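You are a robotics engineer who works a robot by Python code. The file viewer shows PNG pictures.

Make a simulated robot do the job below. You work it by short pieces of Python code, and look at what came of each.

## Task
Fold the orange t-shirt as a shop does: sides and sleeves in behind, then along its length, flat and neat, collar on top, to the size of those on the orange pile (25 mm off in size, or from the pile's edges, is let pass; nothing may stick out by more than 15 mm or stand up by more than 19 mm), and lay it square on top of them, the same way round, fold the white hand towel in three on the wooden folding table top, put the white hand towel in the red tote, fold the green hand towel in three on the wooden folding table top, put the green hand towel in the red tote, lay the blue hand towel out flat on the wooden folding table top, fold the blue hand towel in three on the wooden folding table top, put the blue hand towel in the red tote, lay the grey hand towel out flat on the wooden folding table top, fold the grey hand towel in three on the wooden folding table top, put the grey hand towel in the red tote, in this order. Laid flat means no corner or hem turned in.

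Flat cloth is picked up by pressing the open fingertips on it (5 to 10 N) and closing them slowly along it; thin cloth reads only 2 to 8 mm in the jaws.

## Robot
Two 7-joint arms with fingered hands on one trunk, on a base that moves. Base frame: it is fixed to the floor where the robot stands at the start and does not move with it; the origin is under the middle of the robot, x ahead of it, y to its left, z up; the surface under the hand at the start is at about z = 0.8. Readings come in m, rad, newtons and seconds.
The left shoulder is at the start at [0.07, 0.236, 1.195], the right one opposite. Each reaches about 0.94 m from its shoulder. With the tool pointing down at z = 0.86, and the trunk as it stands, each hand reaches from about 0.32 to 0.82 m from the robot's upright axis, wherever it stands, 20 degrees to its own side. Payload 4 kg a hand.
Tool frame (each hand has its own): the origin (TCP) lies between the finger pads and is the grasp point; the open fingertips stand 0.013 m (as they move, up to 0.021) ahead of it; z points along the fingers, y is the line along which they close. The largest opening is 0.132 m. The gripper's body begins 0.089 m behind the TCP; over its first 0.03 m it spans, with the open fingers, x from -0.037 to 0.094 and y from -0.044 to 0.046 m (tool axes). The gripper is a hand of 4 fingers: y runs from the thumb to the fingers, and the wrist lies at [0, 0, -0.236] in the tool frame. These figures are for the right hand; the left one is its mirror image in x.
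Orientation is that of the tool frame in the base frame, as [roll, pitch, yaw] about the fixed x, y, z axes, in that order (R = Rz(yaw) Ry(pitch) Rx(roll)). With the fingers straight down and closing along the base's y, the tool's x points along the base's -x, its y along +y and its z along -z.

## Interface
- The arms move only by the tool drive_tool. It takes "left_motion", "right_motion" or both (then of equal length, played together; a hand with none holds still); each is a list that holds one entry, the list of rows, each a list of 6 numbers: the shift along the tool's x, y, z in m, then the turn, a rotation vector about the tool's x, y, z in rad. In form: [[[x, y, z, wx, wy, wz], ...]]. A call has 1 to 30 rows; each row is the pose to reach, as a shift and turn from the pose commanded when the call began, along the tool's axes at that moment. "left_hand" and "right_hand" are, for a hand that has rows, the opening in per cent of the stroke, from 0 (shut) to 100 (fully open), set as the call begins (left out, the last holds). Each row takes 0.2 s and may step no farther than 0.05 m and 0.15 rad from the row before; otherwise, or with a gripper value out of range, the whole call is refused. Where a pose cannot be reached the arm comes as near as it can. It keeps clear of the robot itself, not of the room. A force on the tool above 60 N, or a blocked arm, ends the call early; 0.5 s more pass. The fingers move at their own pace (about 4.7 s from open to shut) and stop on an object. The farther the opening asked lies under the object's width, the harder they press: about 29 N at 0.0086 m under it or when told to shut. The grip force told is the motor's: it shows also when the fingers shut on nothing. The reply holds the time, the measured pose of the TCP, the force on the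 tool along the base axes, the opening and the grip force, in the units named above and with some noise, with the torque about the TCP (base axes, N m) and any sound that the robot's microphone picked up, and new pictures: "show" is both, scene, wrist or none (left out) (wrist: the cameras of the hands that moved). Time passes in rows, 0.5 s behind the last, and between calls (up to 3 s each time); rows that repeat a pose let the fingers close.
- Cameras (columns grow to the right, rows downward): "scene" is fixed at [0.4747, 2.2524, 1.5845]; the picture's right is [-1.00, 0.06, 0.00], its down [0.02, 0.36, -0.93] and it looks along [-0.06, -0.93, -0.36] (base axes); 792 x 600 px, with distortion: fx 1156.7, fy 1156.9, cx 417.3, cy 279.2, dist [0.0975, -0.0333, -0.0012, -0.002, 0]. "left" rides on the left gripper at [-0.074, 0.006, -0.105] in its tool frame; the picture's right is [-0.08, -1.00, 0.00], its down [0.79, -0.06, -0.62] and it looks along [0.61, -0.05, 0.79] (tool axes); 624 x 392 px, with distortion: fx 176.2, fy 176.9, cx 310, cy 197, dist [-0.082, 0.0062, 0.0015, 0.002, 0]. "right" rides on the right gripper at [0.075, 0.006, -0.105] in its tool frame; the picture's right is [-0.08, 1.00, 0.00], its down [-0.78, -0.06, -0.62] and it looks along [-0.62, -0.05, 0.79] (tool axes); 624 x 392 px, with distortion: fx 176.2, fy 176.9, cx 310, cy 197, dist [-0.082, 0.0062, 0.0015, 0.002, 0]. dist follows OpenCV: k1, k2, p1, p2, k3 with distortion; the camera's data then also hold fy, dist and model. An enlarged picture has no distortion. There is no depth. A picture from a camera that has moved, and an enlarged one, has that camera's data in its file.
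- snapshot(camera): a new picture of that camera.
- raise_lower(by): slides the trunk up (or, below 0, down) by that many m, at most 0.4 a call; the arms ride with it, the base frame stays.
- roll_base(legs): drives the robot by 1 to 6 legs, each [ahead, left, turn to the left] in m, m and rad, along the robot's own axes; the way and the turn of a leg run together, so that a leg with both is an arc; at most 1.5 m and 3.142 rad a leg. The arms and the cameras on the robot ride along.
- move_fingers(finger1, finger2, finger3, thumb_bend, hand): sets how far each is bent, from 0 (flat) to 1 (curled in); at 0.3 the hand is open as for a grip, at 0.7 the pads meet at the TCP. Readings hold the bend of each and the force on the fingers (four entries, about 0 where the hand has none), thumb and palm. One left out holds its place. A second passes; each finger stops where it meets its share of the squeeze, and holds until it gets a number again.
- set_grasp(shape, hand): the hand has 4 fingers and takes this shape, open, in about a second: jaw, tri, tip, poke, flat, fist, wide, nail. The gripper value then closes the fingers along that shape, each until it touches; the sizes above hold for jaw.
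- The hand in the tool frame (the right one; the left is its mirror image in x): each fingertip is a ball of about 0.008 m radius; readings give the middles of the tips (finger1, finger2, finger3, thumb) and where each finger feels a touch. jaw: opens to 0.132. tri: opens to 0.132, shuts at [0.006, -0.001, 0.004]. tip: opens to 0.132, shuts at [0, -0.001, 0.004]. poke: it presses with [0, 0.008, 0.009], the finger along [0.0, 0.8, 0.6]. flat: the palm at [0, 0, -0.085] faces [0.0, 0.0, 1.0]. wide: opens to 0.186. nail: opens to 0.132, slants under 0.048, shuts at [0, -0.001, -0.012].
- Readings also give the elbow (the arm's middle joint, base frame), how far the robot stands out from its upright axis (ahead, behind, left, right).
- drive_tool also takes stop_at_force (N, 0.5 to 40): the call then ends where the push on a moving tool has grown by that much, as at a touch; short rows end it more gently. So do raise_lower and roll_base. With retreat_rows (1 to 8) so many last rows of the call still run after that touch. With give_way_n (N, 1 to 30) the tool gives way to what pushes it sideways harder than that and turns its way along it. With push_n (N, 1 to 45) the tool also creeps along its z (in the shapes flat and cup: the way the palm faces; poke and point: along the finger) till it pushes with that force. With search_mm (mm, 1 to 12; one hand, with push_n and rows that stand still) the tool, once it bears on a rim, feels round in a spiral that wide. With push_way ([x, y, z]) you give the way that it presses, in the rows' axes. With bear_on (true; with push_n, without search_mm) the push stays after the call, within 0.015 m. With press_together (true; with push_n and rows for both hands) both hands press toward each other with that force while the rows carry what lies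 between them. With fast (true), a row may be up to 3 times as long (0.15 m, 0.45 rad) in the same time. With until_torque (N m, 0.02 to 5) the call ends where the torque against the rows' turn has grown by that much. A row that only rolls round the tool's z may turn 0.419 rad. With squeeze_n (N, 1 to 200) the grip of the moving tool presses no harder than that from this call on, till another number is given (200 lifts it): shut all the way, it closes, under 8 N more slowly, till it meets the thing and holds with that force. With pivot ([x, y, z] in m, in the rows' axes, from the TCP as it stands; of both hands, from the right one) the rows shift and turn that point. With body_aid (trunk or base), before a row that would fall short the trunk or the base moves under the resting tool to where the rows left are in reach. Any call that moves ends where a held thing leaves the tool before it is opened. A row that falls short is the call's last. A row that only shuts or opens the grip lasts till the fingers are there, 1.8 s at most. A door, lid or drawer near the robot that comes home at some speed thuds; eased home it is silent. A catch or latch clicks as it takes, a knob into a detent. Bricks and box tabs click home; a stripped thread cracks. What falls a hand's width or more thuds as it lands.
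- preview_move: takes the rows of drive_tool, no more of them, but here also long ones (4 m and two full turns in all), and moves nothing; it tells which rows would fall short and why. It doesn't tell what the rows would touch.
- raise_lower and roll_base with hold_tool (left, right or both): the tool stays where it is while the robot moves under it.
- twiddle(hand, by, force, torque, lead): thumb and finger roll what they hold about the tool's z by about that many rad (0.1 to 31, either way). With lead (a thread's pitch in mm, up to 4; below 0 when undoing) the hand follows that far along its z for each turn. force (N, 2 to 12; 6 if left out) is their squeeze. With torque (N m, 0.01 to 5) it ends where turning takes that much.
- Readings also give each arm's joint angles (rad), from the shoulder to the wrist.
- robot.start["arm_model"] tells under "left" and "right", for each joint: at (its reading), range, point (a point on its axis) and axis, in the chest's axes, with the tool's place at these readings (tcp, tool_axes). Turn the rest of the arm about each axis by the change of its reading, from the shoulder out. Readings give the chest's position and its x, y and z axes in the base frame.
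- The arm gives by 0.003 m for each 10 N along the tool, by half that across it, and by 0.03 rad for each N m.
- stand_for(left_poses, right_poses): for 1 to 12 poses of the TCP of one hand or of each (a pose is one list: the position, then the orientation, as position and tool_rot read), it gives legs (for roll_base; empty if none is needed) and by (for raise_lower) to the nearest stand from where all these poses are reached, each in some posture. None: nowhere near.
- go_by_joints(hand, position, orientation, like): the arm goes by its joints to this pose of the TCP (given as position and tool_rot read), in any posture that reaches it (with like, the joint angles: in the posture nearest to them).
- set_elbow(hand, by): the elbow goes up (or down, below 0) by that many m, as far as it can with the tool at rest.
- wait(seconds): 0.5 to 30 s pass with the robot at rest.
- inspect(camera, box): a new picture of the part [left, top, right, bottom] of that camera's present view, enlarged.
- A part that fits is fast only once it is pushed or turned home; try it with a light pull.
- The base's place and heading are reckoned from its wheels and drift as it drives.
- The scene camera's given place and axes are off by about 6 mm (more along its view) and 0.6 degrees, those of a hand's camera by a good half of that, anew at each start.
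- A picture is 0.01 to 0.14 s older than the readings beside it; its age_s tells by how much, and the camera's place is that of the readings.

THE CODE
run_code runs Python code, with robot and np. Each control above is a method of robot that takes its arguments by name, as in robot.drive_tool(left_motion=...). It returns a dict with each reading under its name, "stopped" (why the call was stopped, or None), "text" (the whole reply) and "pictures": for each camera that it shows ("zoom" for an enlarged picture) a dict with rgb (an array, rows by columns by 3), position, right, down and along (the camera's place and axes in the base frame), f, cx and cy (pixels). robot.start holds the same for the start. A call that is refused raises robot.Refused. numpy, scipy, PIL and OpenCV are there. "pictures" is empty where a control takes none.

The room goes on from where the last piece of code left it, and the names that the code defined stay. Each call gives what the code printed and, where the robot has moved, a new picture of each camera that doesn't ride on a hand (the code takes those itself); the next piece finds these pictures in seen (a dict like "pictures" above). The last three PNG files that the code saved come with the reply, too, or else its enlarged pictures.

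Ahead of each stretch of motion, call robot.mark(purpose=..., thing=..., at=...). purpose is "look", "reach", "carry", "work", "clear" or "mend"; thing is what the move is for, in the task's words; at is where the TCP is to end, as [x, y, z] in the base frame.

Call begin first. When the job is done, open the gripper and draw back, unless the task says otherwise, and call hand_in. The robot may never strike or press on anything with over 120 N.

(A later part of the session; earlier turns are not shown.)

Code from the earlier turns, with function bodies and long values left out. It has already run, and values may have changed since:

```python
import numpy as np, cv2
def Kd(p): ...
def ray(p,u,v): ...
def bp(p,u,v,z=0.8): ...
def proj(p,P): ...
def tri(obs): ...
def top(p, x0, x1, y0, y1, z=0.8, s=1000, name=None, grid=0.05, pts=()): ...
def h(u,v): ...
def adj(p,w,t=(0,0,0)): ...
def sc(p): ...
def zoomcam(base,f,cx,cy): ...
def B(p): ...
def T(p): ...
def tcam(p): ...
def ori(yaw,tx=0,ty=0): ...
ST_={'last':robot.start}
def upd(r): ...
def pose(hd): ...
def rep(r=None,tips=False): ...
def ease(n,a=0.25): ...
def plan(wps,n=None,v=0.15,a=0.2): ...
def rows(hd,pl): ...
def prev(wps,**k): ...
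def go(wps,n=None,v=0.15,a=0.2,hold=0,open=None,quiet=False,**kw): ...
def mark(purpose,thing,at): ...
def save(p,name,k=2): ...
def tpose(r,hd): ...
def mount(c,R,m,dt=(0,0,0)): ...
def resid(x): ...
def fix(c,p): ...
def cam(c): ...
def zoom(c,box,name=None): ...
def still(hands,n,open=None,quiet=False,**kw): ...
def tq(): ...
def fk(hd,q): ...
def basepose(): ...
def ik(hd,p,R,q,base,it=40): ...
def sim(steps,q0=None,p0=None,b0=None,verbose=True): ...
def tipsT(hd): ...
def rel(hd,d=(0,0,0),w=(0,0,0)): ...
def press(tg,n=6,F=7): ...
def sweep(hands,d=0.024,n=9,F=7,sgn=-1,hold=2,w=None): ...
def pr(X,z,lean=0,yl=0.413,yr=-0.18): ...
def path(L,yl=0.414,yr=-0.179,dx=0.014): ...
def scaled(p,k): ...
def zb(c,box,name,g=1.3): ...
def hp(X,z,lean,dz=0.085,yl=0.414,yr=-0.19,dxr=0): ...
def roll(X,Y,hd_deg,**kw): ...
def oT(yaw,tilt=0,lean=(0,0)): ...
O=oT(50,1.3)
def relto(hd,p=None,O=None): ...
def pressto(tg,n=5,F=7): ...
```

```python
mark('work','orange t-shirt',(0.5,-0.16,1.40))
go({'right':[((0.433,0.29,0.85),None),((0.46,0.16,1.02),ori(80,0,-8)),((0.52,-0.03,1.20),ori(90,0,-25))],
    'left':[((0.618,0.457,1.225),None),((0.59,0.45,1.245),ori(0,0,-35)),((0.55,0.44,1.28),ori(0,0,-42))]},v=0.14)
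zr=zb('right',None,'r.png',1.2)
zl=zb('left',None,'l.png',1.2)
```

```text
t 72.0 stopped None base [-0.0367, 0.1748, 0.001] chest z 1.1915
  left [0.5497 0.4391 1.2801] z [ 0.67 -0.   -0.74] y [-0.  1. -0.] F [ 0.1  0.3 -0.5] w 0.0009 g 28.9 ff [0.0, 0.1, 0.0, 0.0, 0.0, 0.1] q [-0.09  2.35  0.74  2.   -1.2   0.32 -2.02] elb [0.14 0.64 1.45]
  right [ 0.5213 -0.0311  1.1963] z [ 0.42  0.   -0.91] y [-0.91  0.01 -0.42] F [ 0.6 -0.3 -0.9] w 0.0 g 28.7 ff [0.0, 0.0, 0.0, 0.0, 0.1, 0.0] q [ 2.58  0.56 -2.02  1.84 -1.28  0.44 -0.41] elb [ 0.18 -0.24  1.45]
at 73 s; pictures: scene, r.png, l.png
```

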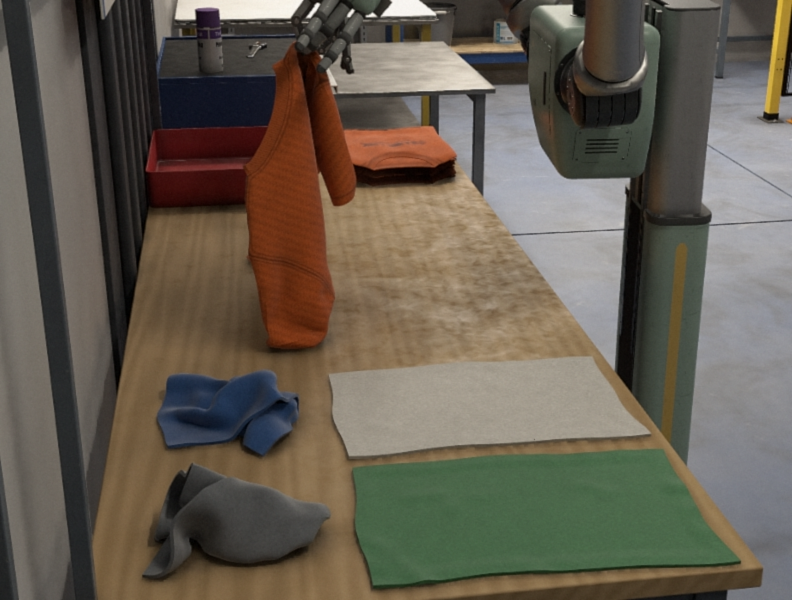

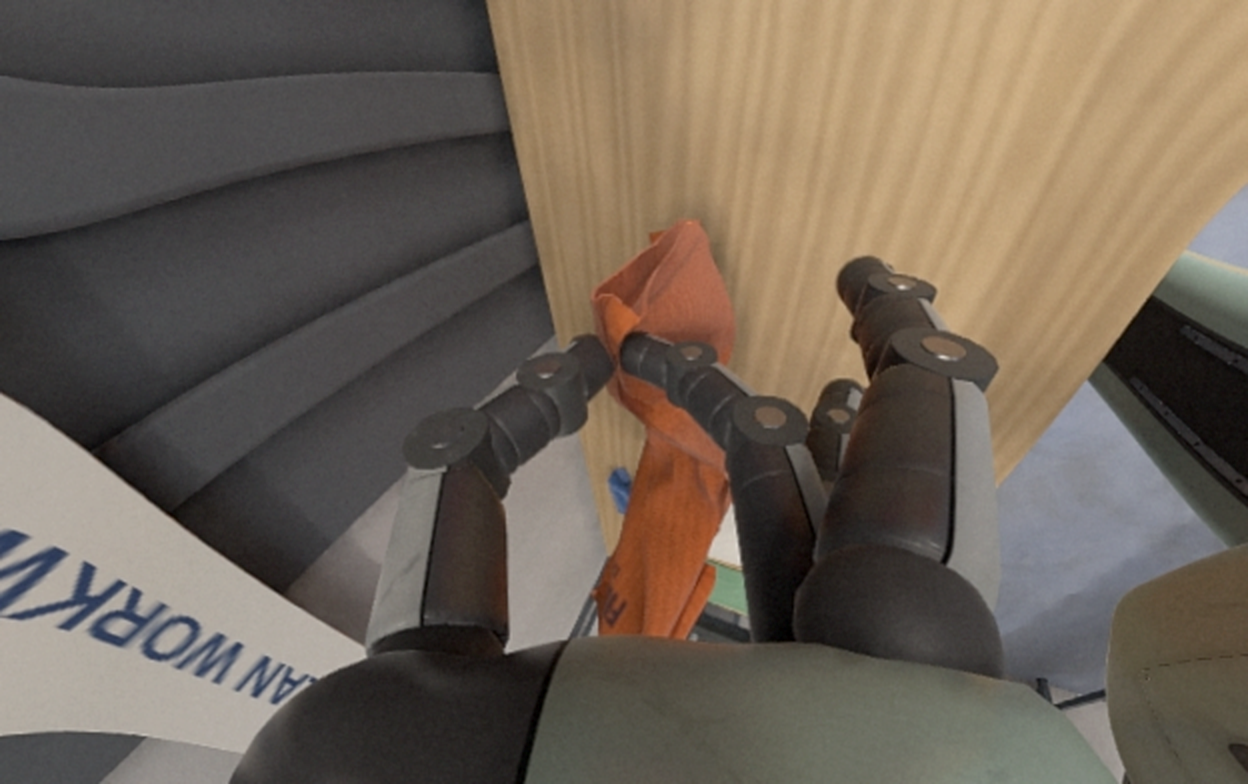

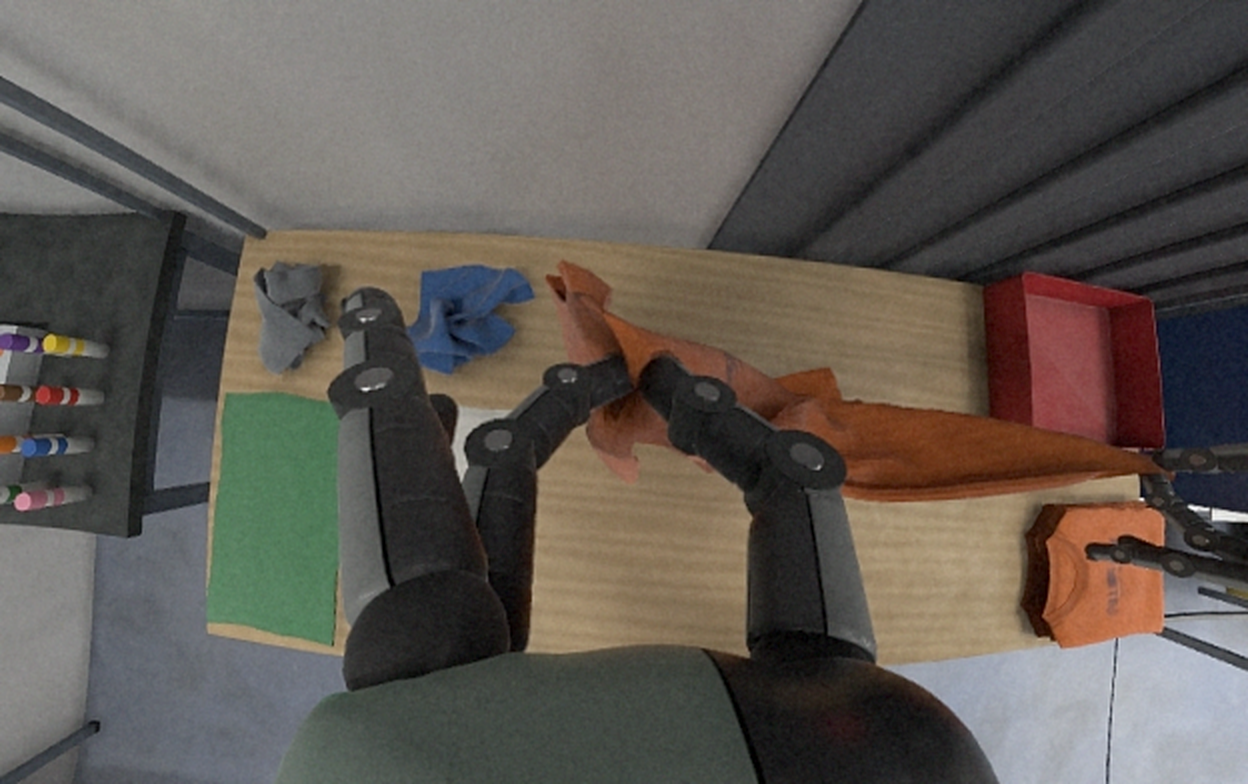

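```python
W={'left':[((0.52,0.43,1.345),ori(0,0,-50))],'right':[((0.52,-0.153,1.42),ori(90,0,-52))]}
r=prev(W,v=0.12)
if 'every row' in r['text']:
    go(W,v=0.12)
    zr=zb('right',None,'r.png',1.2);zl=zb('left',None,'l.png',1.2);zs=zb('scene',[130,0,500,360],'z1.png',1.3)
```

```text
every row is in reach
left fingertips at the last pose, as now bent (base frame): [[0.486, 0.564, 1.363], [0.482, 0.482, 1.341], [0.46, 0.553, 1.325], [0.481, 0.465, 1.343]]
right fingertips at the last pose, as now bent (base frame): [[0.489, -0.131, 1.356], [0.533, -0.104, 1.412], [0.479, -0.086, 1.353], [0.541, -0.103, 1.427]]
t 77.0 stopped None base [-0.0367, 0.1748, 0.001] chest z 1.1919
  left [0.5202 0.4308 1.3448] z [ 0.77  0.   -0.64] y [0. 1. 0.] F [0.7 0.2 0.2] w 0.0009 g 29.1 ff [0.1, 0.1, 0.1, 0.0, 0.0, 0.0] q [ 0.03  2.34  0.81  2.03 -1.25  0.32 -2.  ] elb [0.1  0.64 1.45]
  right [ 0.5194 -0.1516  1.42  ] z [ 0.79  0.   -0.62] y [-0.62 -0.01 -0.79] F [ 0.1 -0.3 -0.7] w 0.0 g 28.9 ff [0.0, 0.0, 0.0, 0.0, 0.0, 0.1] q [ 2.91  0.78 -2.04  1.65 -1.34  0.34 -0.78] elb [ 0.08 -0.29  1.45]
at 78 s; pictures: scene, r.png, l.png, z1.png
```

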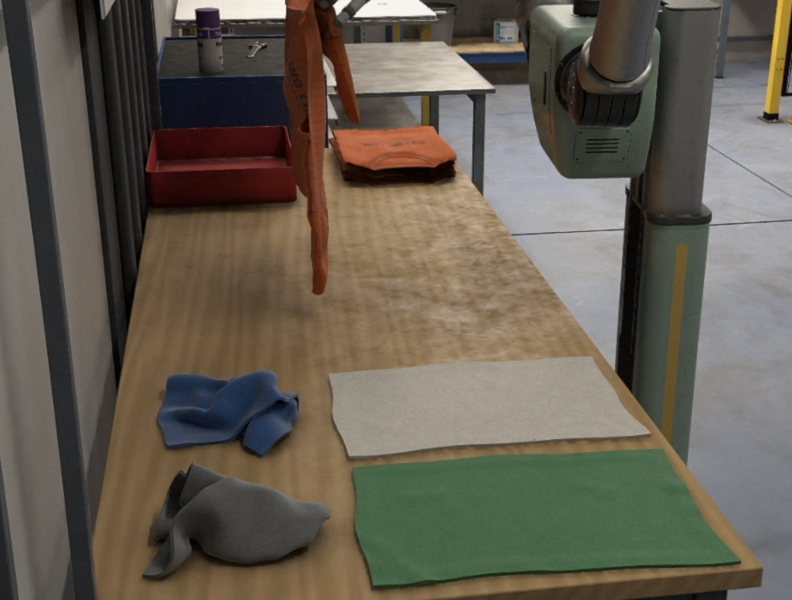

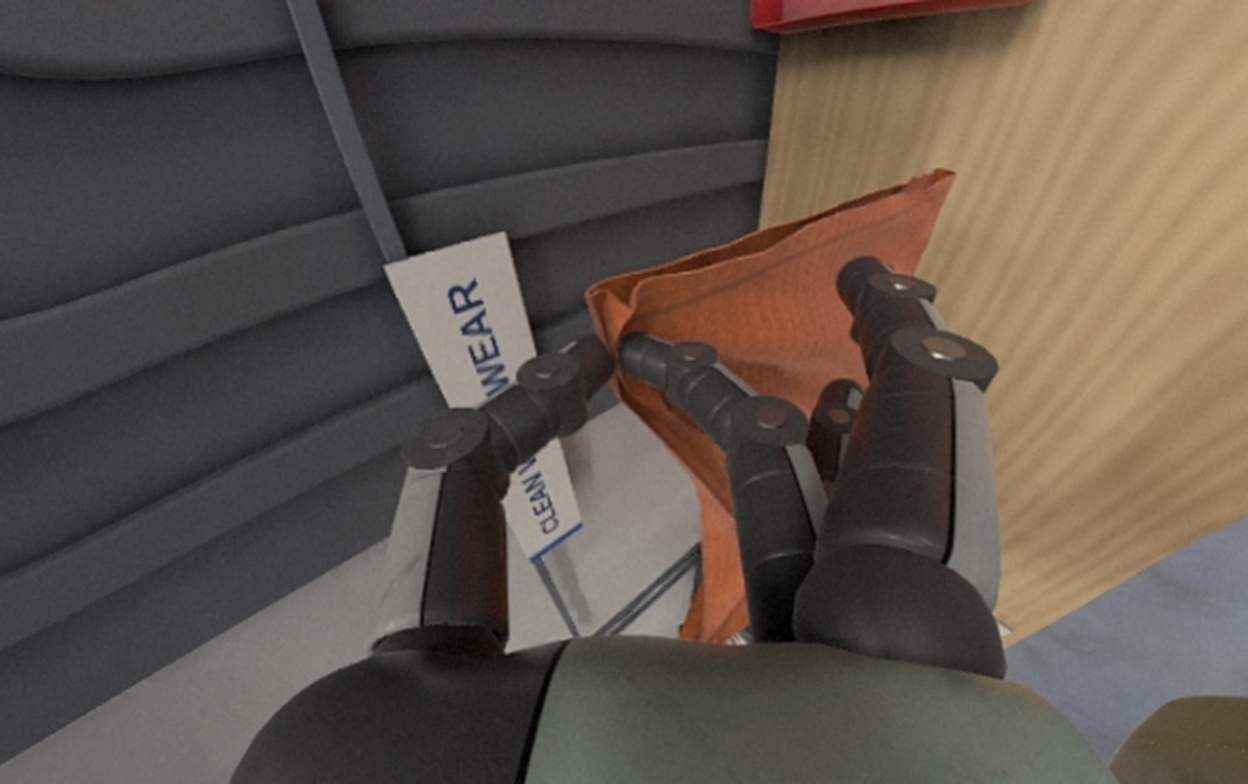

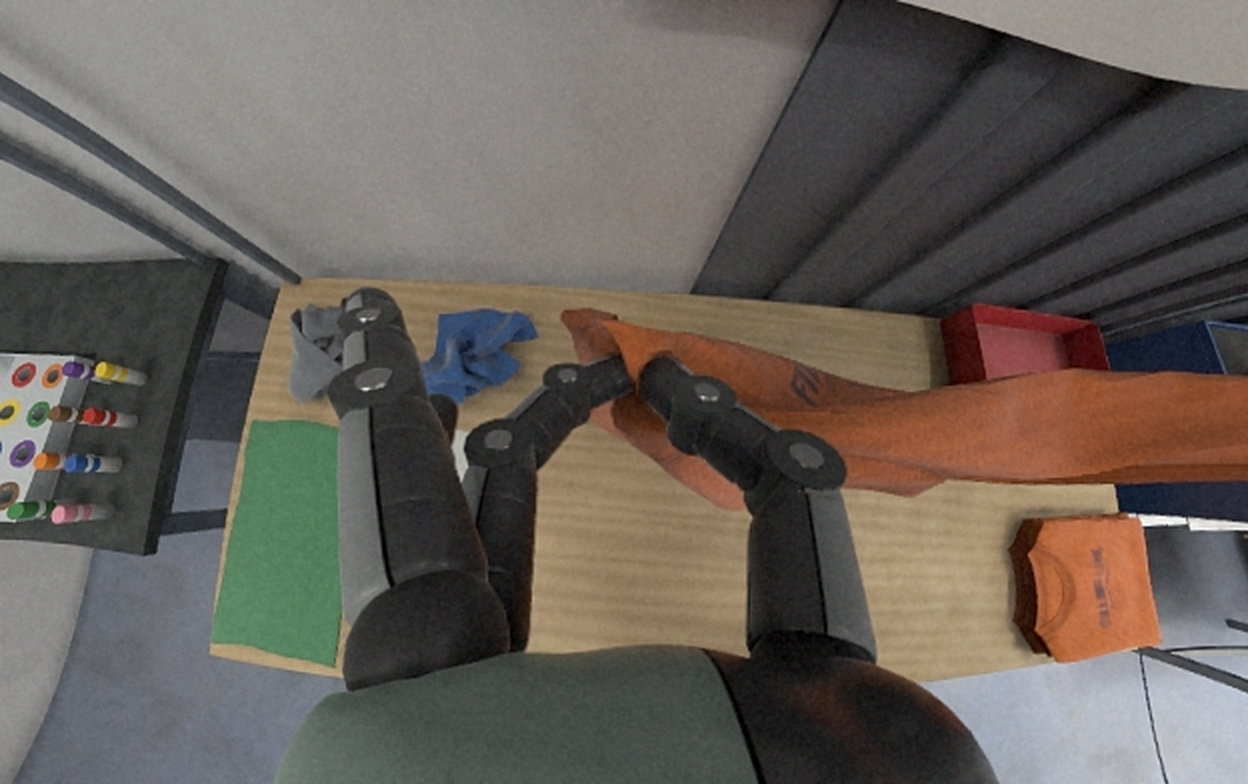

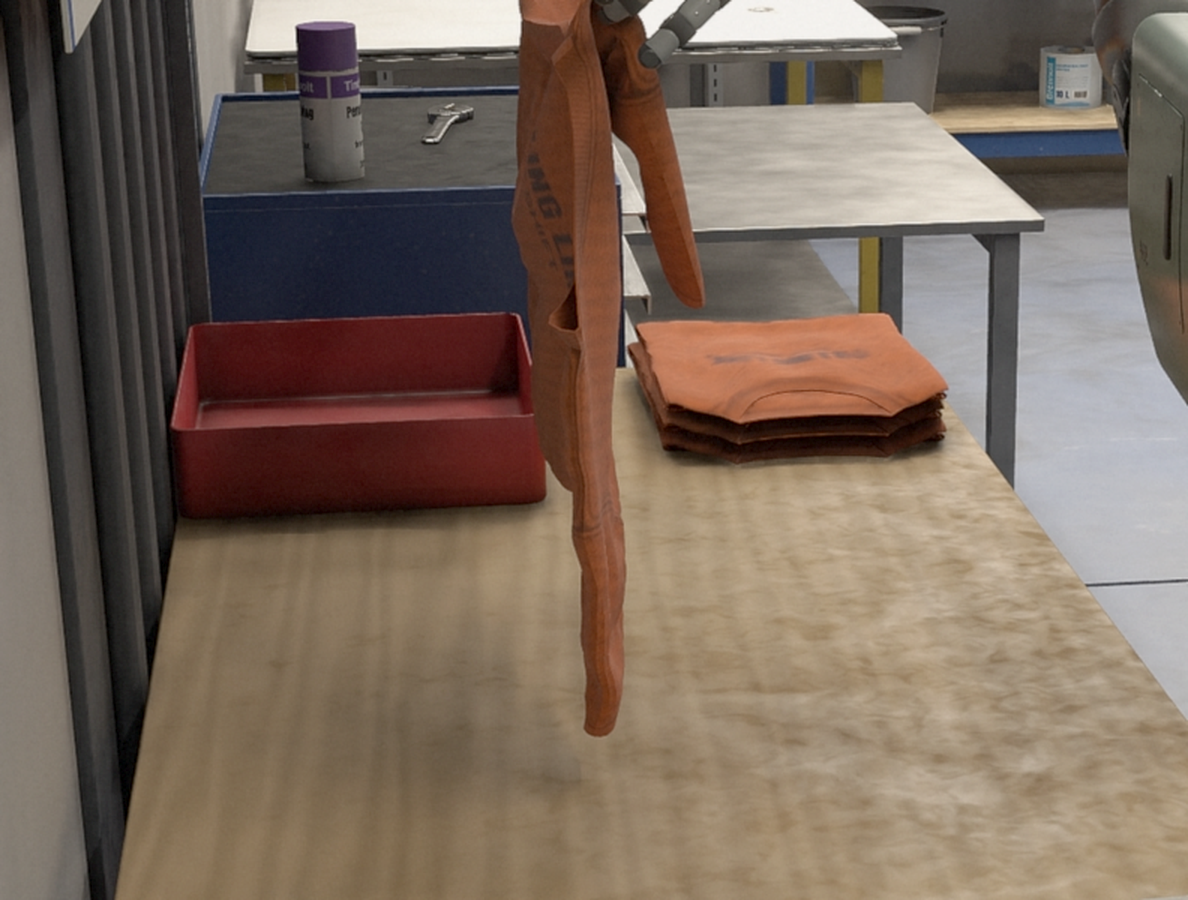

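```python
def atY(p,u,v,Y):
    r=ray(p,u,v);o=np.array(p['position']);return o+r*(Y-o[1])/r[1]
def atX(p,u,v,X):
    r=ray(p,u,v);o=np.array(p['position']);return o+r*(X-o[0])/r[0]
print([atY(zs,600,737,Y).round(3) for Y in (0.3,0.35)],atY(zs,697,305,0.3).round(3))
print(tri([(zr,955,172),(zs,560,485)]))
b=basepose();print(b)
mark('work','orange t-shirt',(0.15,0.41,1.345))
roll(b[0]-0.37,b[1]-0.02,b[2])
zr=zb('right',None,'r.png',1.2);zs=zb('scene',[380,0,750,360],'z1.png',1.3)
```

```text
[array([0.538, 0.3  , 0.827]), array([0.542, 0.35 , 0.847])] [0.466 0.3   1.133]
(array([ 0.5439891 , -0.16729556,  0.87490842]), [np.float64(0.010412956515555688), np.float64(0.010412956515555623)])
[-0.02055156  0.17742481 -5.19270422  1.1919    ]
t 80.7 stopped None base [-0.4149, 0.1252, 0.0] chest z 1.1919
  left [0.1388 0.4113 1.345 ] z [ 0.77  0.   -0.64] y [-0.  1.  0.] F [0.4 0.3 0.1] w 0.0009 g 29.0 ff [0.0, 0.1, 0.1, 0.0, 0.0, 0.1] q [ 0.03  2.34  0.81  2.03 -1.25  0.32 -2.  ] elb [-0.28  0.62  1.45]
  right [ 0.1391 -0.1708  1.4201] z [ 0.79  0.   -0.62] y [-0.62 -0.01 -0.79] F [ 0.6 -0.1 -0.9] w 0.0 g 29.2 ff [0.0, 0.0, 0.1, 0.0, 0.2, 0.0] q [ 2.91  0.78 -2.04  1.65 -1.34  0.34 -0.78] elb [-0.3  -0.31  1.45]
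base now [-0.402  0.163 -5.25   1.192]
at 83 s; pictures: scene, r.png, z1.png
```

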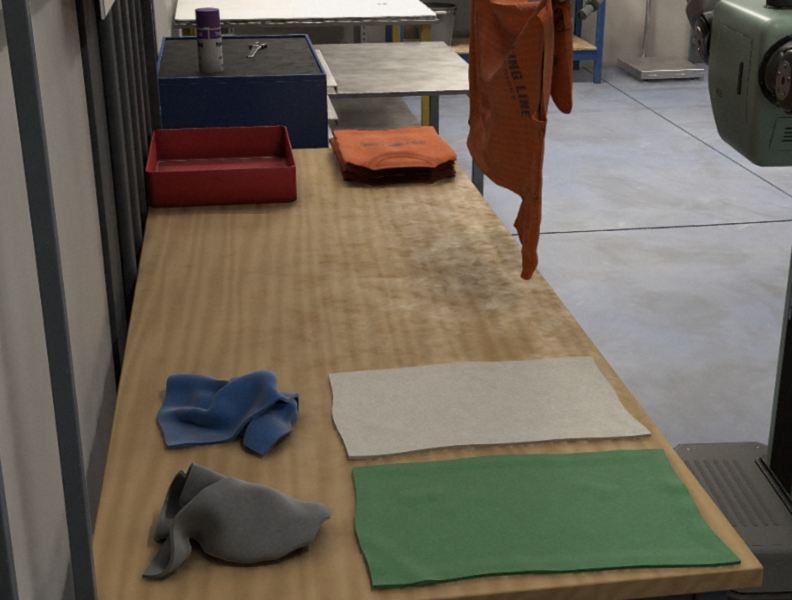

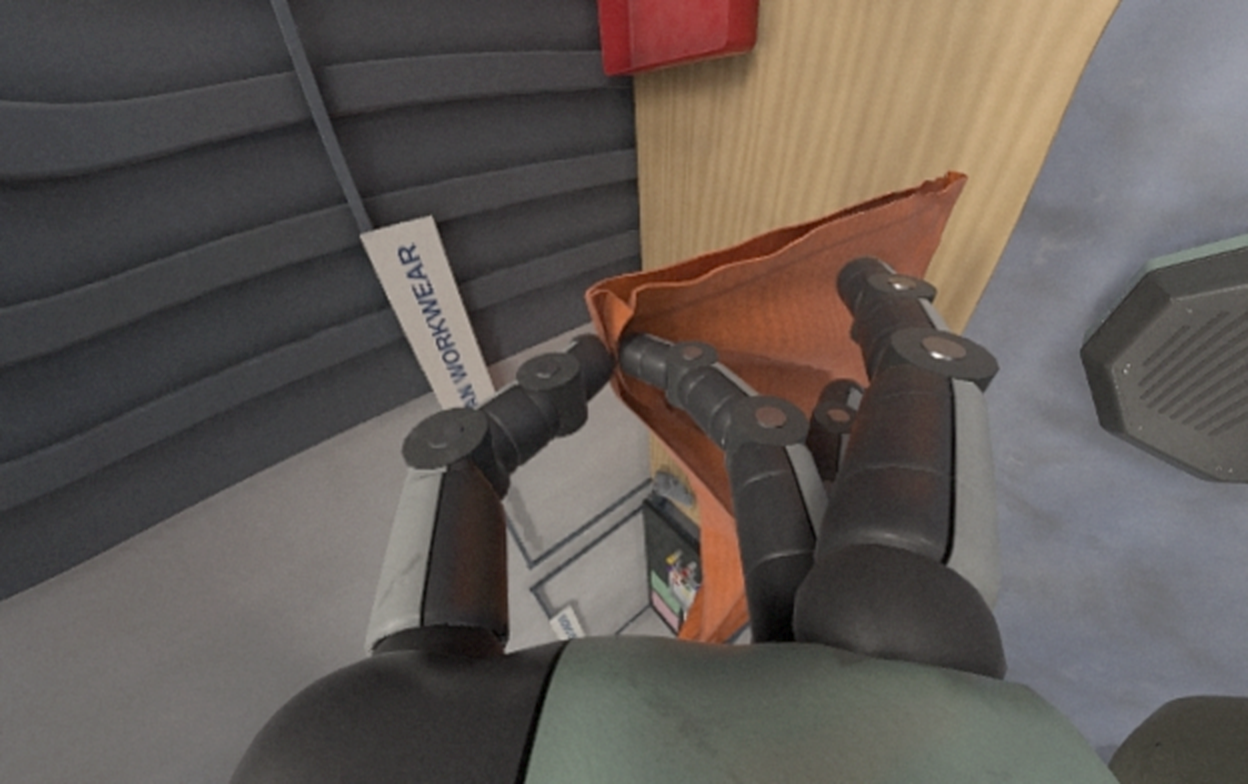

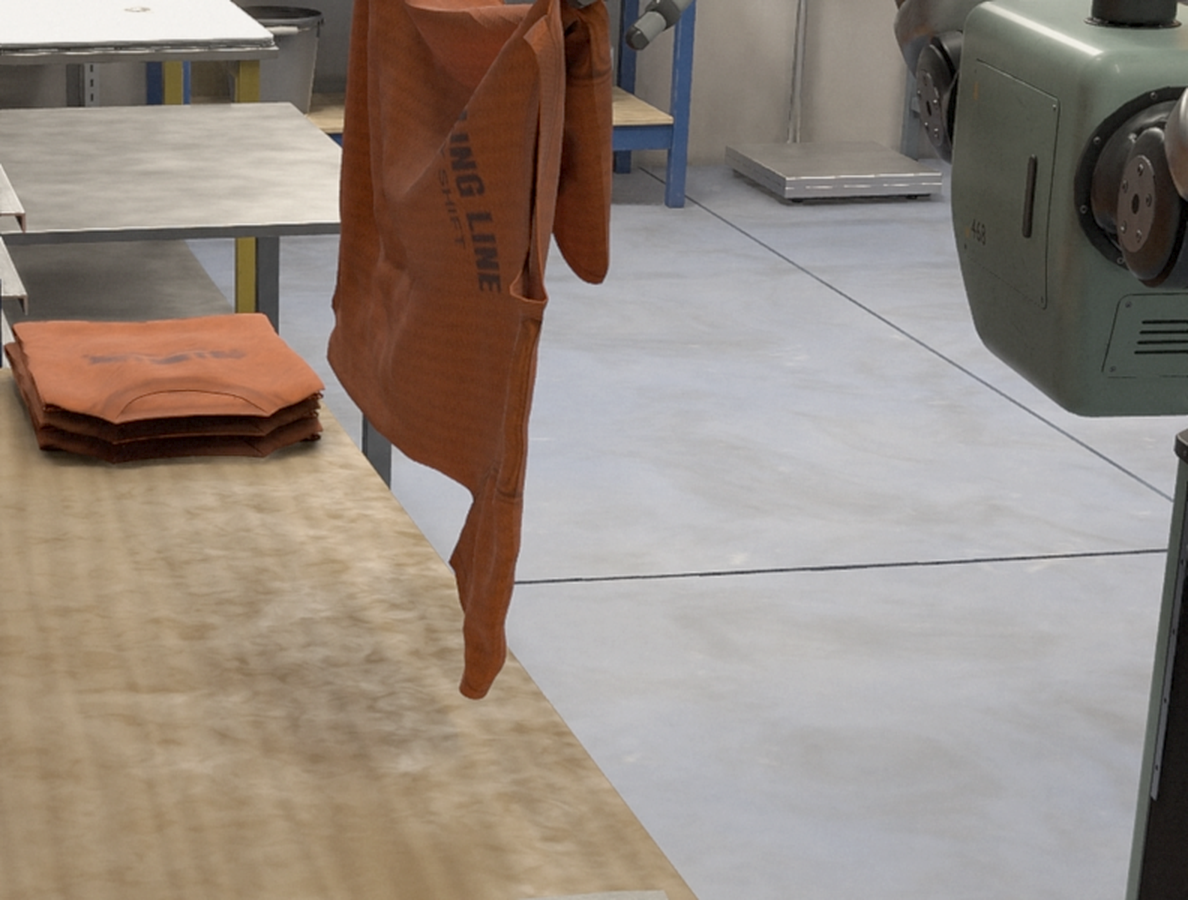

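```python
print([atY(zs,475,697,Y).round(3) for Y in (0.28,0.32)])
def lay(L,yl=0.413,yr=-0.183,dz=0.075):
    return {'left':[((X,yl,z),ori(0,0,le)) for X,z,le in L],'right':[((X,yr,z+dz),ori(90,0,le)) for X,z,le in L]}
W=lay([(0.105,1.318,-50),(0.135,1.292,-48),(0.25,1.185,-42),(0.35,1.088,-40)])
r=prev(W,v=0.11)
if 'every row' in r['text']:
    mark('work','orange t-shirt',(0.35,0.413,1.088))
    go(W,v=0.11)
    zr=zb('right',None,'r.png',1.2);zl=zb('left',None,'l.png',1.2);zs=zb('scene',[330,100,630,360],'z1.png',1.3)
```

```text
[array([0.174, 0.28 , 0.829]), array([0.185, 0.32 , 0.845])]
every row is in reach
left fingertips at the last pose, as now bent (base frame): [[0.321, 0.531, 1.103], [0.314, 0.448, 1.084], [0.289, 0.519, 1.07], [0.314, 0.432, 1.086]]
right fingertips at the last pose, as now bent (base frame): [[0.311, -0.178, 1.11], [0.365, -0.15, 1.154], [0.301, -0.133, 1.107], [0.376, -0.149, 1.168]]
t 89.5 stopped None base [-0.4148, 0.1252, 0.0] chest z 1.1918
  left [0.3505 0.4133 1.0874] z [ 0.64 -0.   -0.77] y [ 0.  1. -0.] F [0.6 0.3 0.3] w 0.0009 g 29.5 ff [0.0, 0.0, 0.0, 0.0, 0.1, 0.0] q [-0.75  2.46  0.72  1.64 -0.84  0.01 -2.14] elb [-0.09  0.57  1.38]
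  right [ 0.35   -0.1826  1.1624] z [ 0.64  0.   -0.77] y [-0.77  0.   -0.64] F [ 0.1 -0.3 -0.5] w 0.0 g 29.0 ff [0.1, 0.0, 0.0, 0.0, 0.1, 0.1] q [ 2.28  0.58 -2.17  1.31 -0.95  0.2  -0.86] elb [-0.13 -0.27  1.38]
at 91 s; pictures: scene, r.png, l.png, z1.png
```

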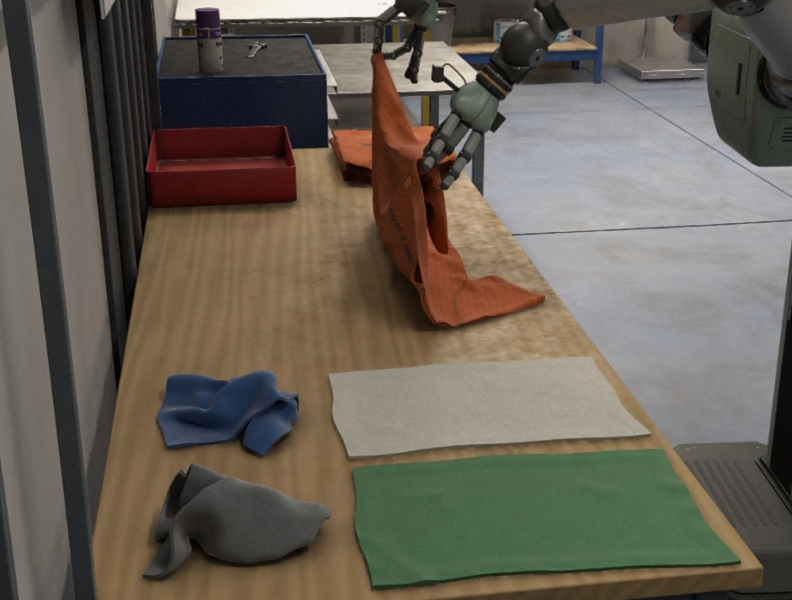

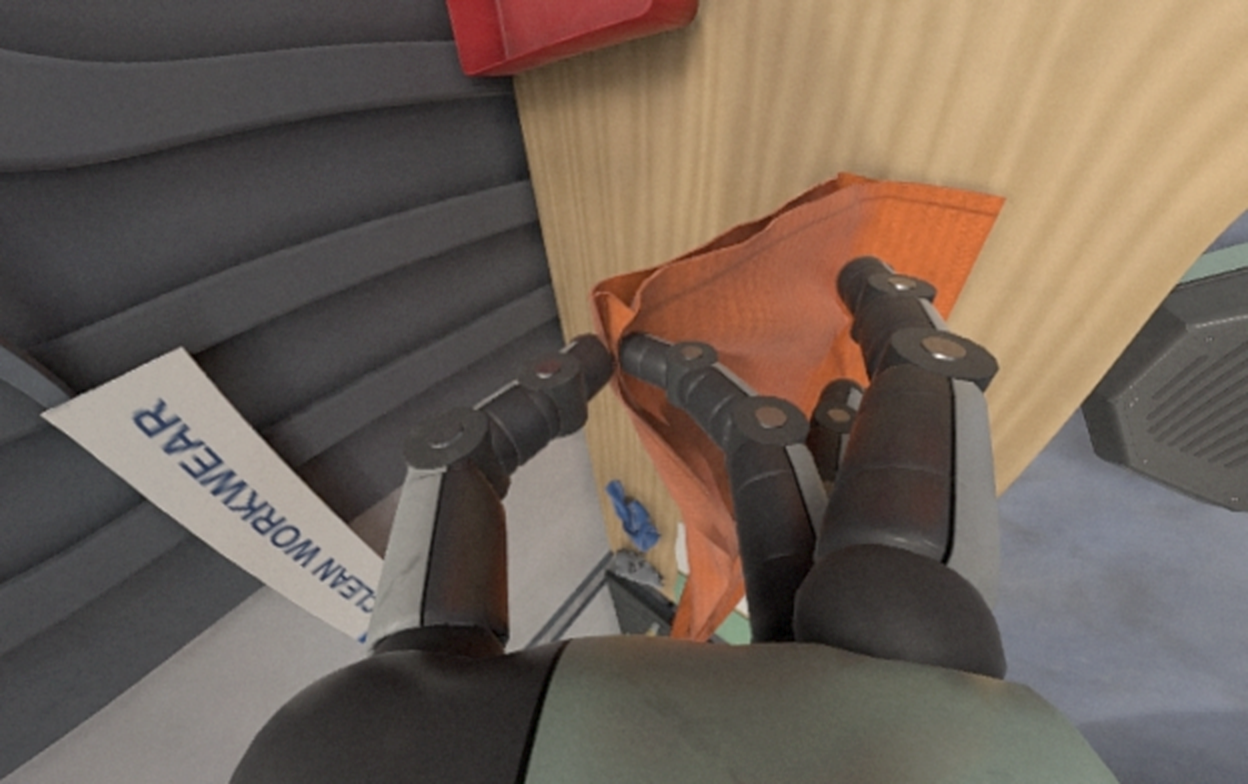

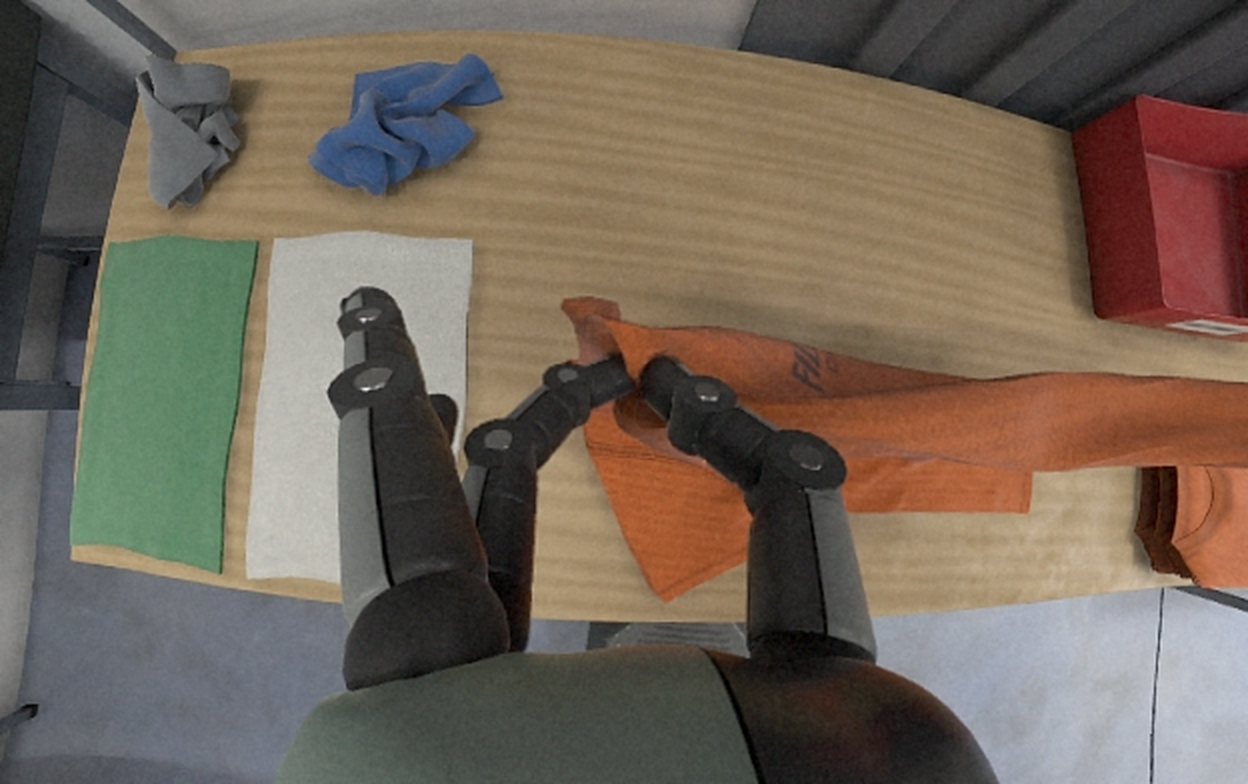

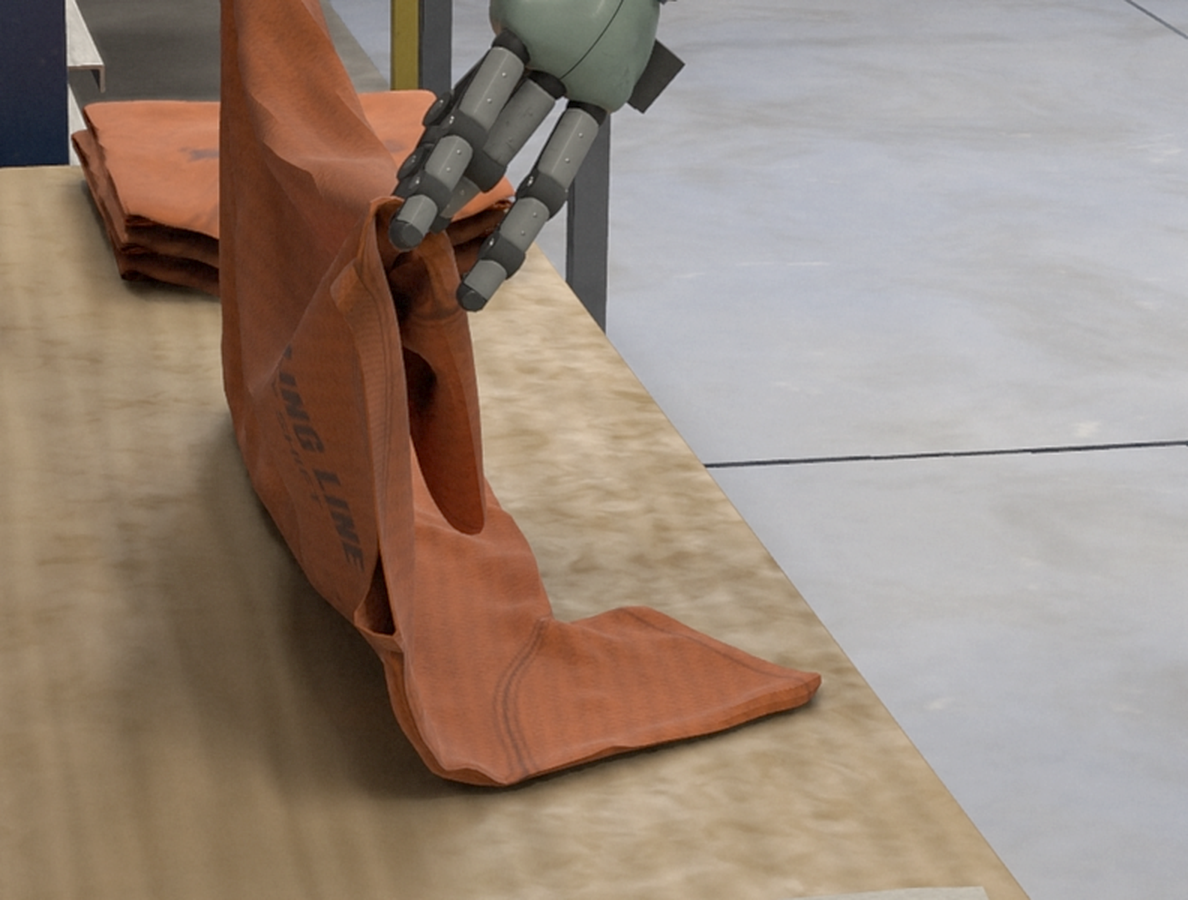

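```python
OV1=zl; OVz=zb('left',[50,15,270,125],'l.png',1.3)
print('L',[bp(zl,*a,0.804).round(3) for a in((666,601),(590,445),(1028,513),(850,511))])
print('R',[bp(zr,*a,0.804).round(3) for a in((1005,198),(840,173),(950,320))])
print('S',[bp(zs,*a,0.804).round(3) for a in((821,682),(512,783),(550,620),(640,607))])
def hp2(X,z,le,dz=0.075,dxr=0): return {'left':((X,0.413,z),ori(0,0,le)),'right':((X+dxr,-0.183,z+dz),ori(90,0,le))}
for bb in ([-0.04,0.11,-5.25,1.19],[-0.08,0.11,-5.25,1.19]):
    sim([(bb,hp2(0.35,1.088,-40)),(None,hp2(0.5,0.95,-25)),(None,hp2(0.64,0.825,-15)),(None,hp2(0.64,0.825,-15,0,-0.085))]);
```

```text
L [array([0.114, 0.332, 0.804]), array([0.295, 0.432, 0.804]), array([ 0.222, -0.196,  0.804]), array([0.227, 0.103, 0.804])]
R [array([ 0.232, -0.196,  0.804]), array([ 0.368, -0.203,  0.804]), array([ 0.232, -0.081,  0.804])]
S [array([0.128, 0.313, 0.804]), array([0.314, 0.421, 0.804]), array([0.251, 0.203, 0.804]), array([0.198, 0.19 , 0.804])]
base [-0.04  0.11 -5.25  1.19] gap 0.60 | l err 0.074 q [0.5, 1.8, 0.2, 2.5, -1.4, 0.3, -2.1] elb [0.07, 0.67, 1.29] | r err 0.046 q [2.6, 1.2, -1.6, 2.5, -1.4, 0.3, -0.3] elb [0.07, -0.44, 1.33]
base [-0.04  0.11 -5.25  1.19] gap 0.60 | l err 0.062 q [-0.8, 2.0, 0.8, 2.2, -1.2, -0.2, -2.1] elb [0.2, 0.64, 1.28] | r err 0.027 q [2.3, 0.9, -2.1, 2.1, -1.2, 0.0, -0.5] elb [0.18, -0.39, 1.34]
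base [-0.04  0.11 -5.25  1.19] gap 0.58 | l err 0.000 q [-1.1, 2.5, 0.5, 1.5, -0.6, 0.2, -2.2] elb [0.34, 0.5, 1.29] | r err 0.000 q [1.9, 0.5, -2.2, 1.3, -1.0, 0.2, -0.8] elb [0.3, -0.29, 1.28]
base [-0.04  0.11 -5.25  1.19] gap 0.58 | l err 0.000 q [-1.1, 2.5, 0.5, 1.5, -0.6, 0.2, -2.2] elb [0.34, 0.5, 1.29] | r err 0.000 q [1.8, 0.6, -2.2, 1.6, -1.0, -0.0, -0.7] elb [0.28, -0.35, 1.25]
base [-0.08  0.11 -5.25  1.19] gap 0.60 | l err 0.048 q [0.1, 1.8, 0.6, 2.5, -1.4, 0.1, -2.0] elb [0.06, 0.67, 1.29] | r err 0.000 q [2.8, 1.1, -2.0, 2.5, -1.4, 0.2, -0.3] elb [0.02, -0.43, 1.36]
base [-0.08  0.11 -5.25  1.19] gap 0.60 | l err 0.034 q [-0.8, 2.1, 0.8, 2.1, -1.1, -0.1, -2.2] elb [0.18, 0.62, 1.3] | r err 0.000 q [2.3, 0.8, -2.2, 1.9, -1.1, 0.1, -0.5] elb [0.16, -0.37, 1.36]
base [-0.08  0.11 -5.25  1.19] gap 0.57 | l err 0.022 q [-1.1, 2.5, 0.5, 1.4, -0.6, 0.3, -2.2] elb [0.3, 0.49, 1.29] | r err 0.000 q [1.9, 0.3, -2.2, 1.0, -1.0, 0.4, -0.8] elb [0.28, -0.25, 1.27]
base [-0.08  0.11 -5.25  1.19] gap 0.58 | l err 0.022 q [-1.1, 2.5, 0.5, 1.4, -0.6, 0.3, -2.2] elb [0.3, 0.49, 1.29] | r err 0.000 q [1.8, 0.6, -2.2, 1.5, -0.9, 0.1, -0.7] elb [0.25, -0.32, 1.24]
at 91 s; pictures: l.png
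```

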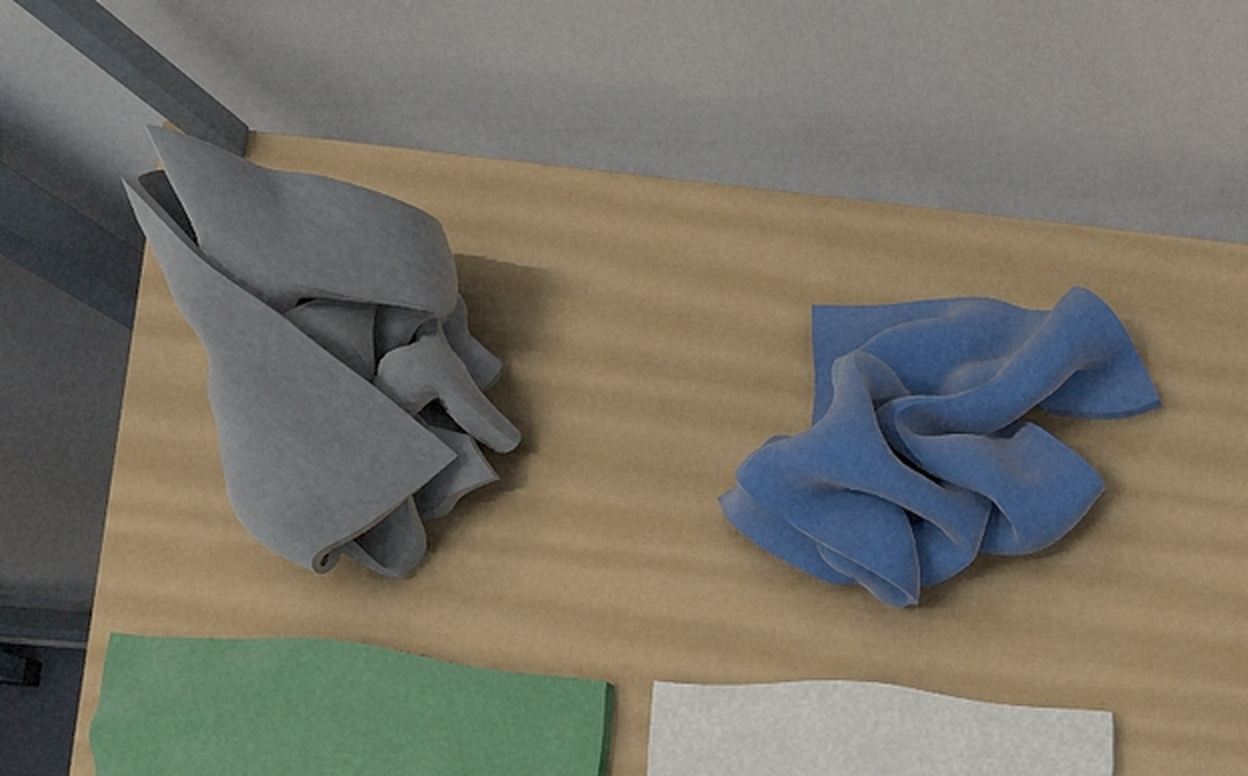

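```python
for bb in ([-0.12,0.08,-5.25,1.19],[-0.12,0.12,-5.25,1.19],[-0.14,0.10,-5.25,1.19]):
    sim([(bb,hp2(0.35,1.088,-40)),(None,hp2(0.5,0.95,-33)),(None,hp2(0.635,0.835,-32)),(None,hp2(0.635,0.835,-32,0,-0.085))]);
```

```text
base [-0.12  0.08 -5.25  1.19] gap 0.59 | l err 0.012 q [0.3, 1.7, 0.3, 2.5, -1.4, -0.0, -2.1] elb [0.01, 0.65, 1.26] | r err 0.000 q [2.7, 0.9, -2.0, 2.4, -1.3, 0.1, -0.2] elb [0.01, -0.43, 1.39]
base [-0.12  0.08 -5.25  1.19] gap 0.60 | l err 0.000 q [-0.6, 2.1, 0.4, 2.0, -0.7, -0.2, -2.2] elb [0.13, 0.58, 1.34] | r err 0.000 q [2.2, 0.7, -2.2, 1.9, -1.0, -0.1, -0.5] elb [0.14, -0.38, 1.35]
base [-0.12  0.08 -5.25  1.19] gap 0.60 | l err 0.001 q [-1.1, 2.5, 0.3, 1.4, -0.3, 0.0, -2.1] elb [0.26, 0.47, 1.29] | r err 0.000 q [1.9, 0.4, -2.2, 1.3, -0.8, -0.0, -0.7] elb [0.23, -0.31, 1.27]
base [-0.12  0.08 -5.25  1.19] gap 0.60 | l err 0.001 q [-1.1, 2.5, 0.3, 1.4, -0.3, 0.0, -2.1] elb [0.26, 0.47, 1.29] | r err 0.000 q [1.8, 0.6, -2.2, 1.6, -0.7, -0.3, -0.7] elb [0.21, -0.36, 1.23]
base [-0.12  0.12 -5.25  1.19] gap 0.59 | l err 0.022 q [-0.3, 1.8, 0.9, 2.5, -1.4, -0.0, -1.9] elb [0.05, 0.67, 1.29] | r err 0.000 q [2.7, 1.0, -2.0, 2.4, -1.3, 0.1, -0.4] elb [-0.01, -0.42, 1.36]
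base [-0.12  0.12 -5.25  1.19] gap 0.60 | l err 0.010 q [-0.9, 2.1, 0.8, 2.0, -1.0, -0.3, -2.2] elb [0.16, 0.62, 1.29] | r err 0.000 q [2.2, 0.8, -2.2, 1.9, -1.0, -0.1, -0.6] elb [0.12, -0.37, 1.34]
base [-0.12  0.12 -5.25  1.19] gap 0.60 | l err 0.011 q [-1.1, 2.5, 0.4, 1.5, -0.4, -0.1, -2.1] elb [0.26, 0.5, 1.29] | r err 0.000 q [1.9, 0.5, -2.2, 1.3, -0.8, 0.0, -0.8] elb [0.22, -0.29, 1.26]
base [-0.12  0.12 -5.25  1.19] gap 0.60 | l err 0.011 q [-1.1, 2.5, 0.4, 1.5, -0.4, -0.1, -2.1] elb [0.26, 0.5, 1.29] | r err 0.000 q [1.8, 0.7, -2.2, 1.6, -0.7, -0.3, -0.8] elb [0.19, -0.35, 1.23]
base [-0.14  0.1  -5.25  1.19] gap 0.59 | l err 0.003 q [-0.3, 1.8, 0.8, 2.5, -1.4, -0.1, -2.0] elb [0.02, 0.66, 1.27] | r err 0.000 q [2.7, 1.0, -2.0, 2.3, -1.3, 0.1, -0.3] elb [-0.0, -0.42, 1.38]
base [-0.14  0.1  -5.25  1.19] gap 0.60 | l err 0.000 q [-0.8, 2.1, 0.6, 2.0, -0.8, -0.2, -2.2] elb [0.14, 0.59, 1.31] | r err 0.000 q [2.2, 0.7, -2.2, 1.8, -1.0, -0.1, -0.6] elb [0.12, -0.37, 1.34]
base [-0.14  0.1  -5.25  1.19] gap 0.60 | l err 0.019 q [-1.1, 2.5, 0.4, 1.4, -0.3, 0.0, -2.1] elb [0.24, 0.49, 1.29] | r err 0.000 q [1.8, 0.4, -2.2, 1.1, -0.8, 0.0, -0.8] elb [0.22, -0.28, 1.26]
base [-0.14  0.1  -5.25  1.19] gap 0.60 | l err 0.019 q [-1.1, 2.5, 0.4, 1.4, -0.3, 0.0, -2.1] elb [0.24, 0.49, 1.29] | r err 0.000 q [1.8, 0.6, -2.2, 1.5, -0.7, -0.2, -0.8] elb [0.19, -0.34, 1.23]
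at 91 s; pictures: none, as the robot has not moved
```

```python
mark('work','orange t-shirt',(0.635,0.413,0.835))
roll(-0.14,0.08,-5.25,hold_tool='both')
W=lay([(0.44,1.012,-36),(0.53,0.93,-32)])
r=prev(W,v=0.11)
if 'every row' in r['text']:
    go(W,v=0.11)
    zr=zb('right',None,'r.png',1.2);zl=zb('left',None,'l.png',1.2);zs=zb('scene',[230,100,570,360],'z1.png',1.3)
```

```text
t 97.2 stopped None base [-0.145, 0.0607, 0.005] chest z 1.1923
  left [0.3536 0.4106 1.0876] z [ 0.64  0.   -0.77] y [-0.  1. -0.] F [0.4 0.3 0.2] w 0.0009 g 29.5 ff [0.0, 0.0, 0.0, 0.0, 0.0, 0.0] q [ 0.    1.69  0.58  2.49 -1.48 -0.07 -2.08] elb [0.01 0.64 1.25]
  right [ 0.354  -0.1852  1.1633] z [ 0.64  0.   -0.77] y [-0.77 -0.   -0.64] F [ 0.9  0.  -0.5] w 0.0 g 29.1 ff [0.1, 0.0, 0.0, 0.0, 0.0, 0.0] q [ 2.67  0.9  -2.03  2.33 -1.25  0.1  -0.25] elb [ 0.01 -0.43  1.4 ]
base now [-0.139  0.074 -4.964  1.192]
every row is in reach
left fingertips at the last pose, as now bent (base frame): [[0.502, 0.548, 0.942], [0.492, 0.464, 0.926], [0.466, 0.535, 0.915], [0.492, 0.448, 0.928]]
right fingertips at the last pose, as now bent (base frame): [[0.483, -0.163, 0.96], [0.543, -0.134, 0.996], [0.473, -0.118, 0.958], [0.556, -0.133, 1.008]]
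t 101.5 stopped None base [-0.1451, 0.0608, 0.005] chest z 1.1926
  left [0.5306 0.4127 0.9303] z [ 0.53  0.   -0.85] y [-0.  1.  0.] F [0.  0.4 0.5] w 0.0009 g 28.8 ff [0.0, 0.0, 0.1, 0.0, 0.0, 0.0] q [-0.79  2.22  0.47  1.86 -0.68 -0.14 -2.25] elb [0.15 0.55 1.33]
  right [ 0.5306 -0.184   1.005 ] z [ 0.53 -0.   -0.85] y [-0.85  0.   -0.53] F [ 0.4  0.1 -0.3] w 0.0 g 29.1 ff [0.0, 0.0, 0.0, 0.0, 0.0, 0.1] q [ 2.15  0.6  -2.17  1.72 -0.94 -0.05 -0.56] elb [ 0.16 -0.37  1.34]
at 102 s; pictures: scene, r.png, l.png, z1.png
```

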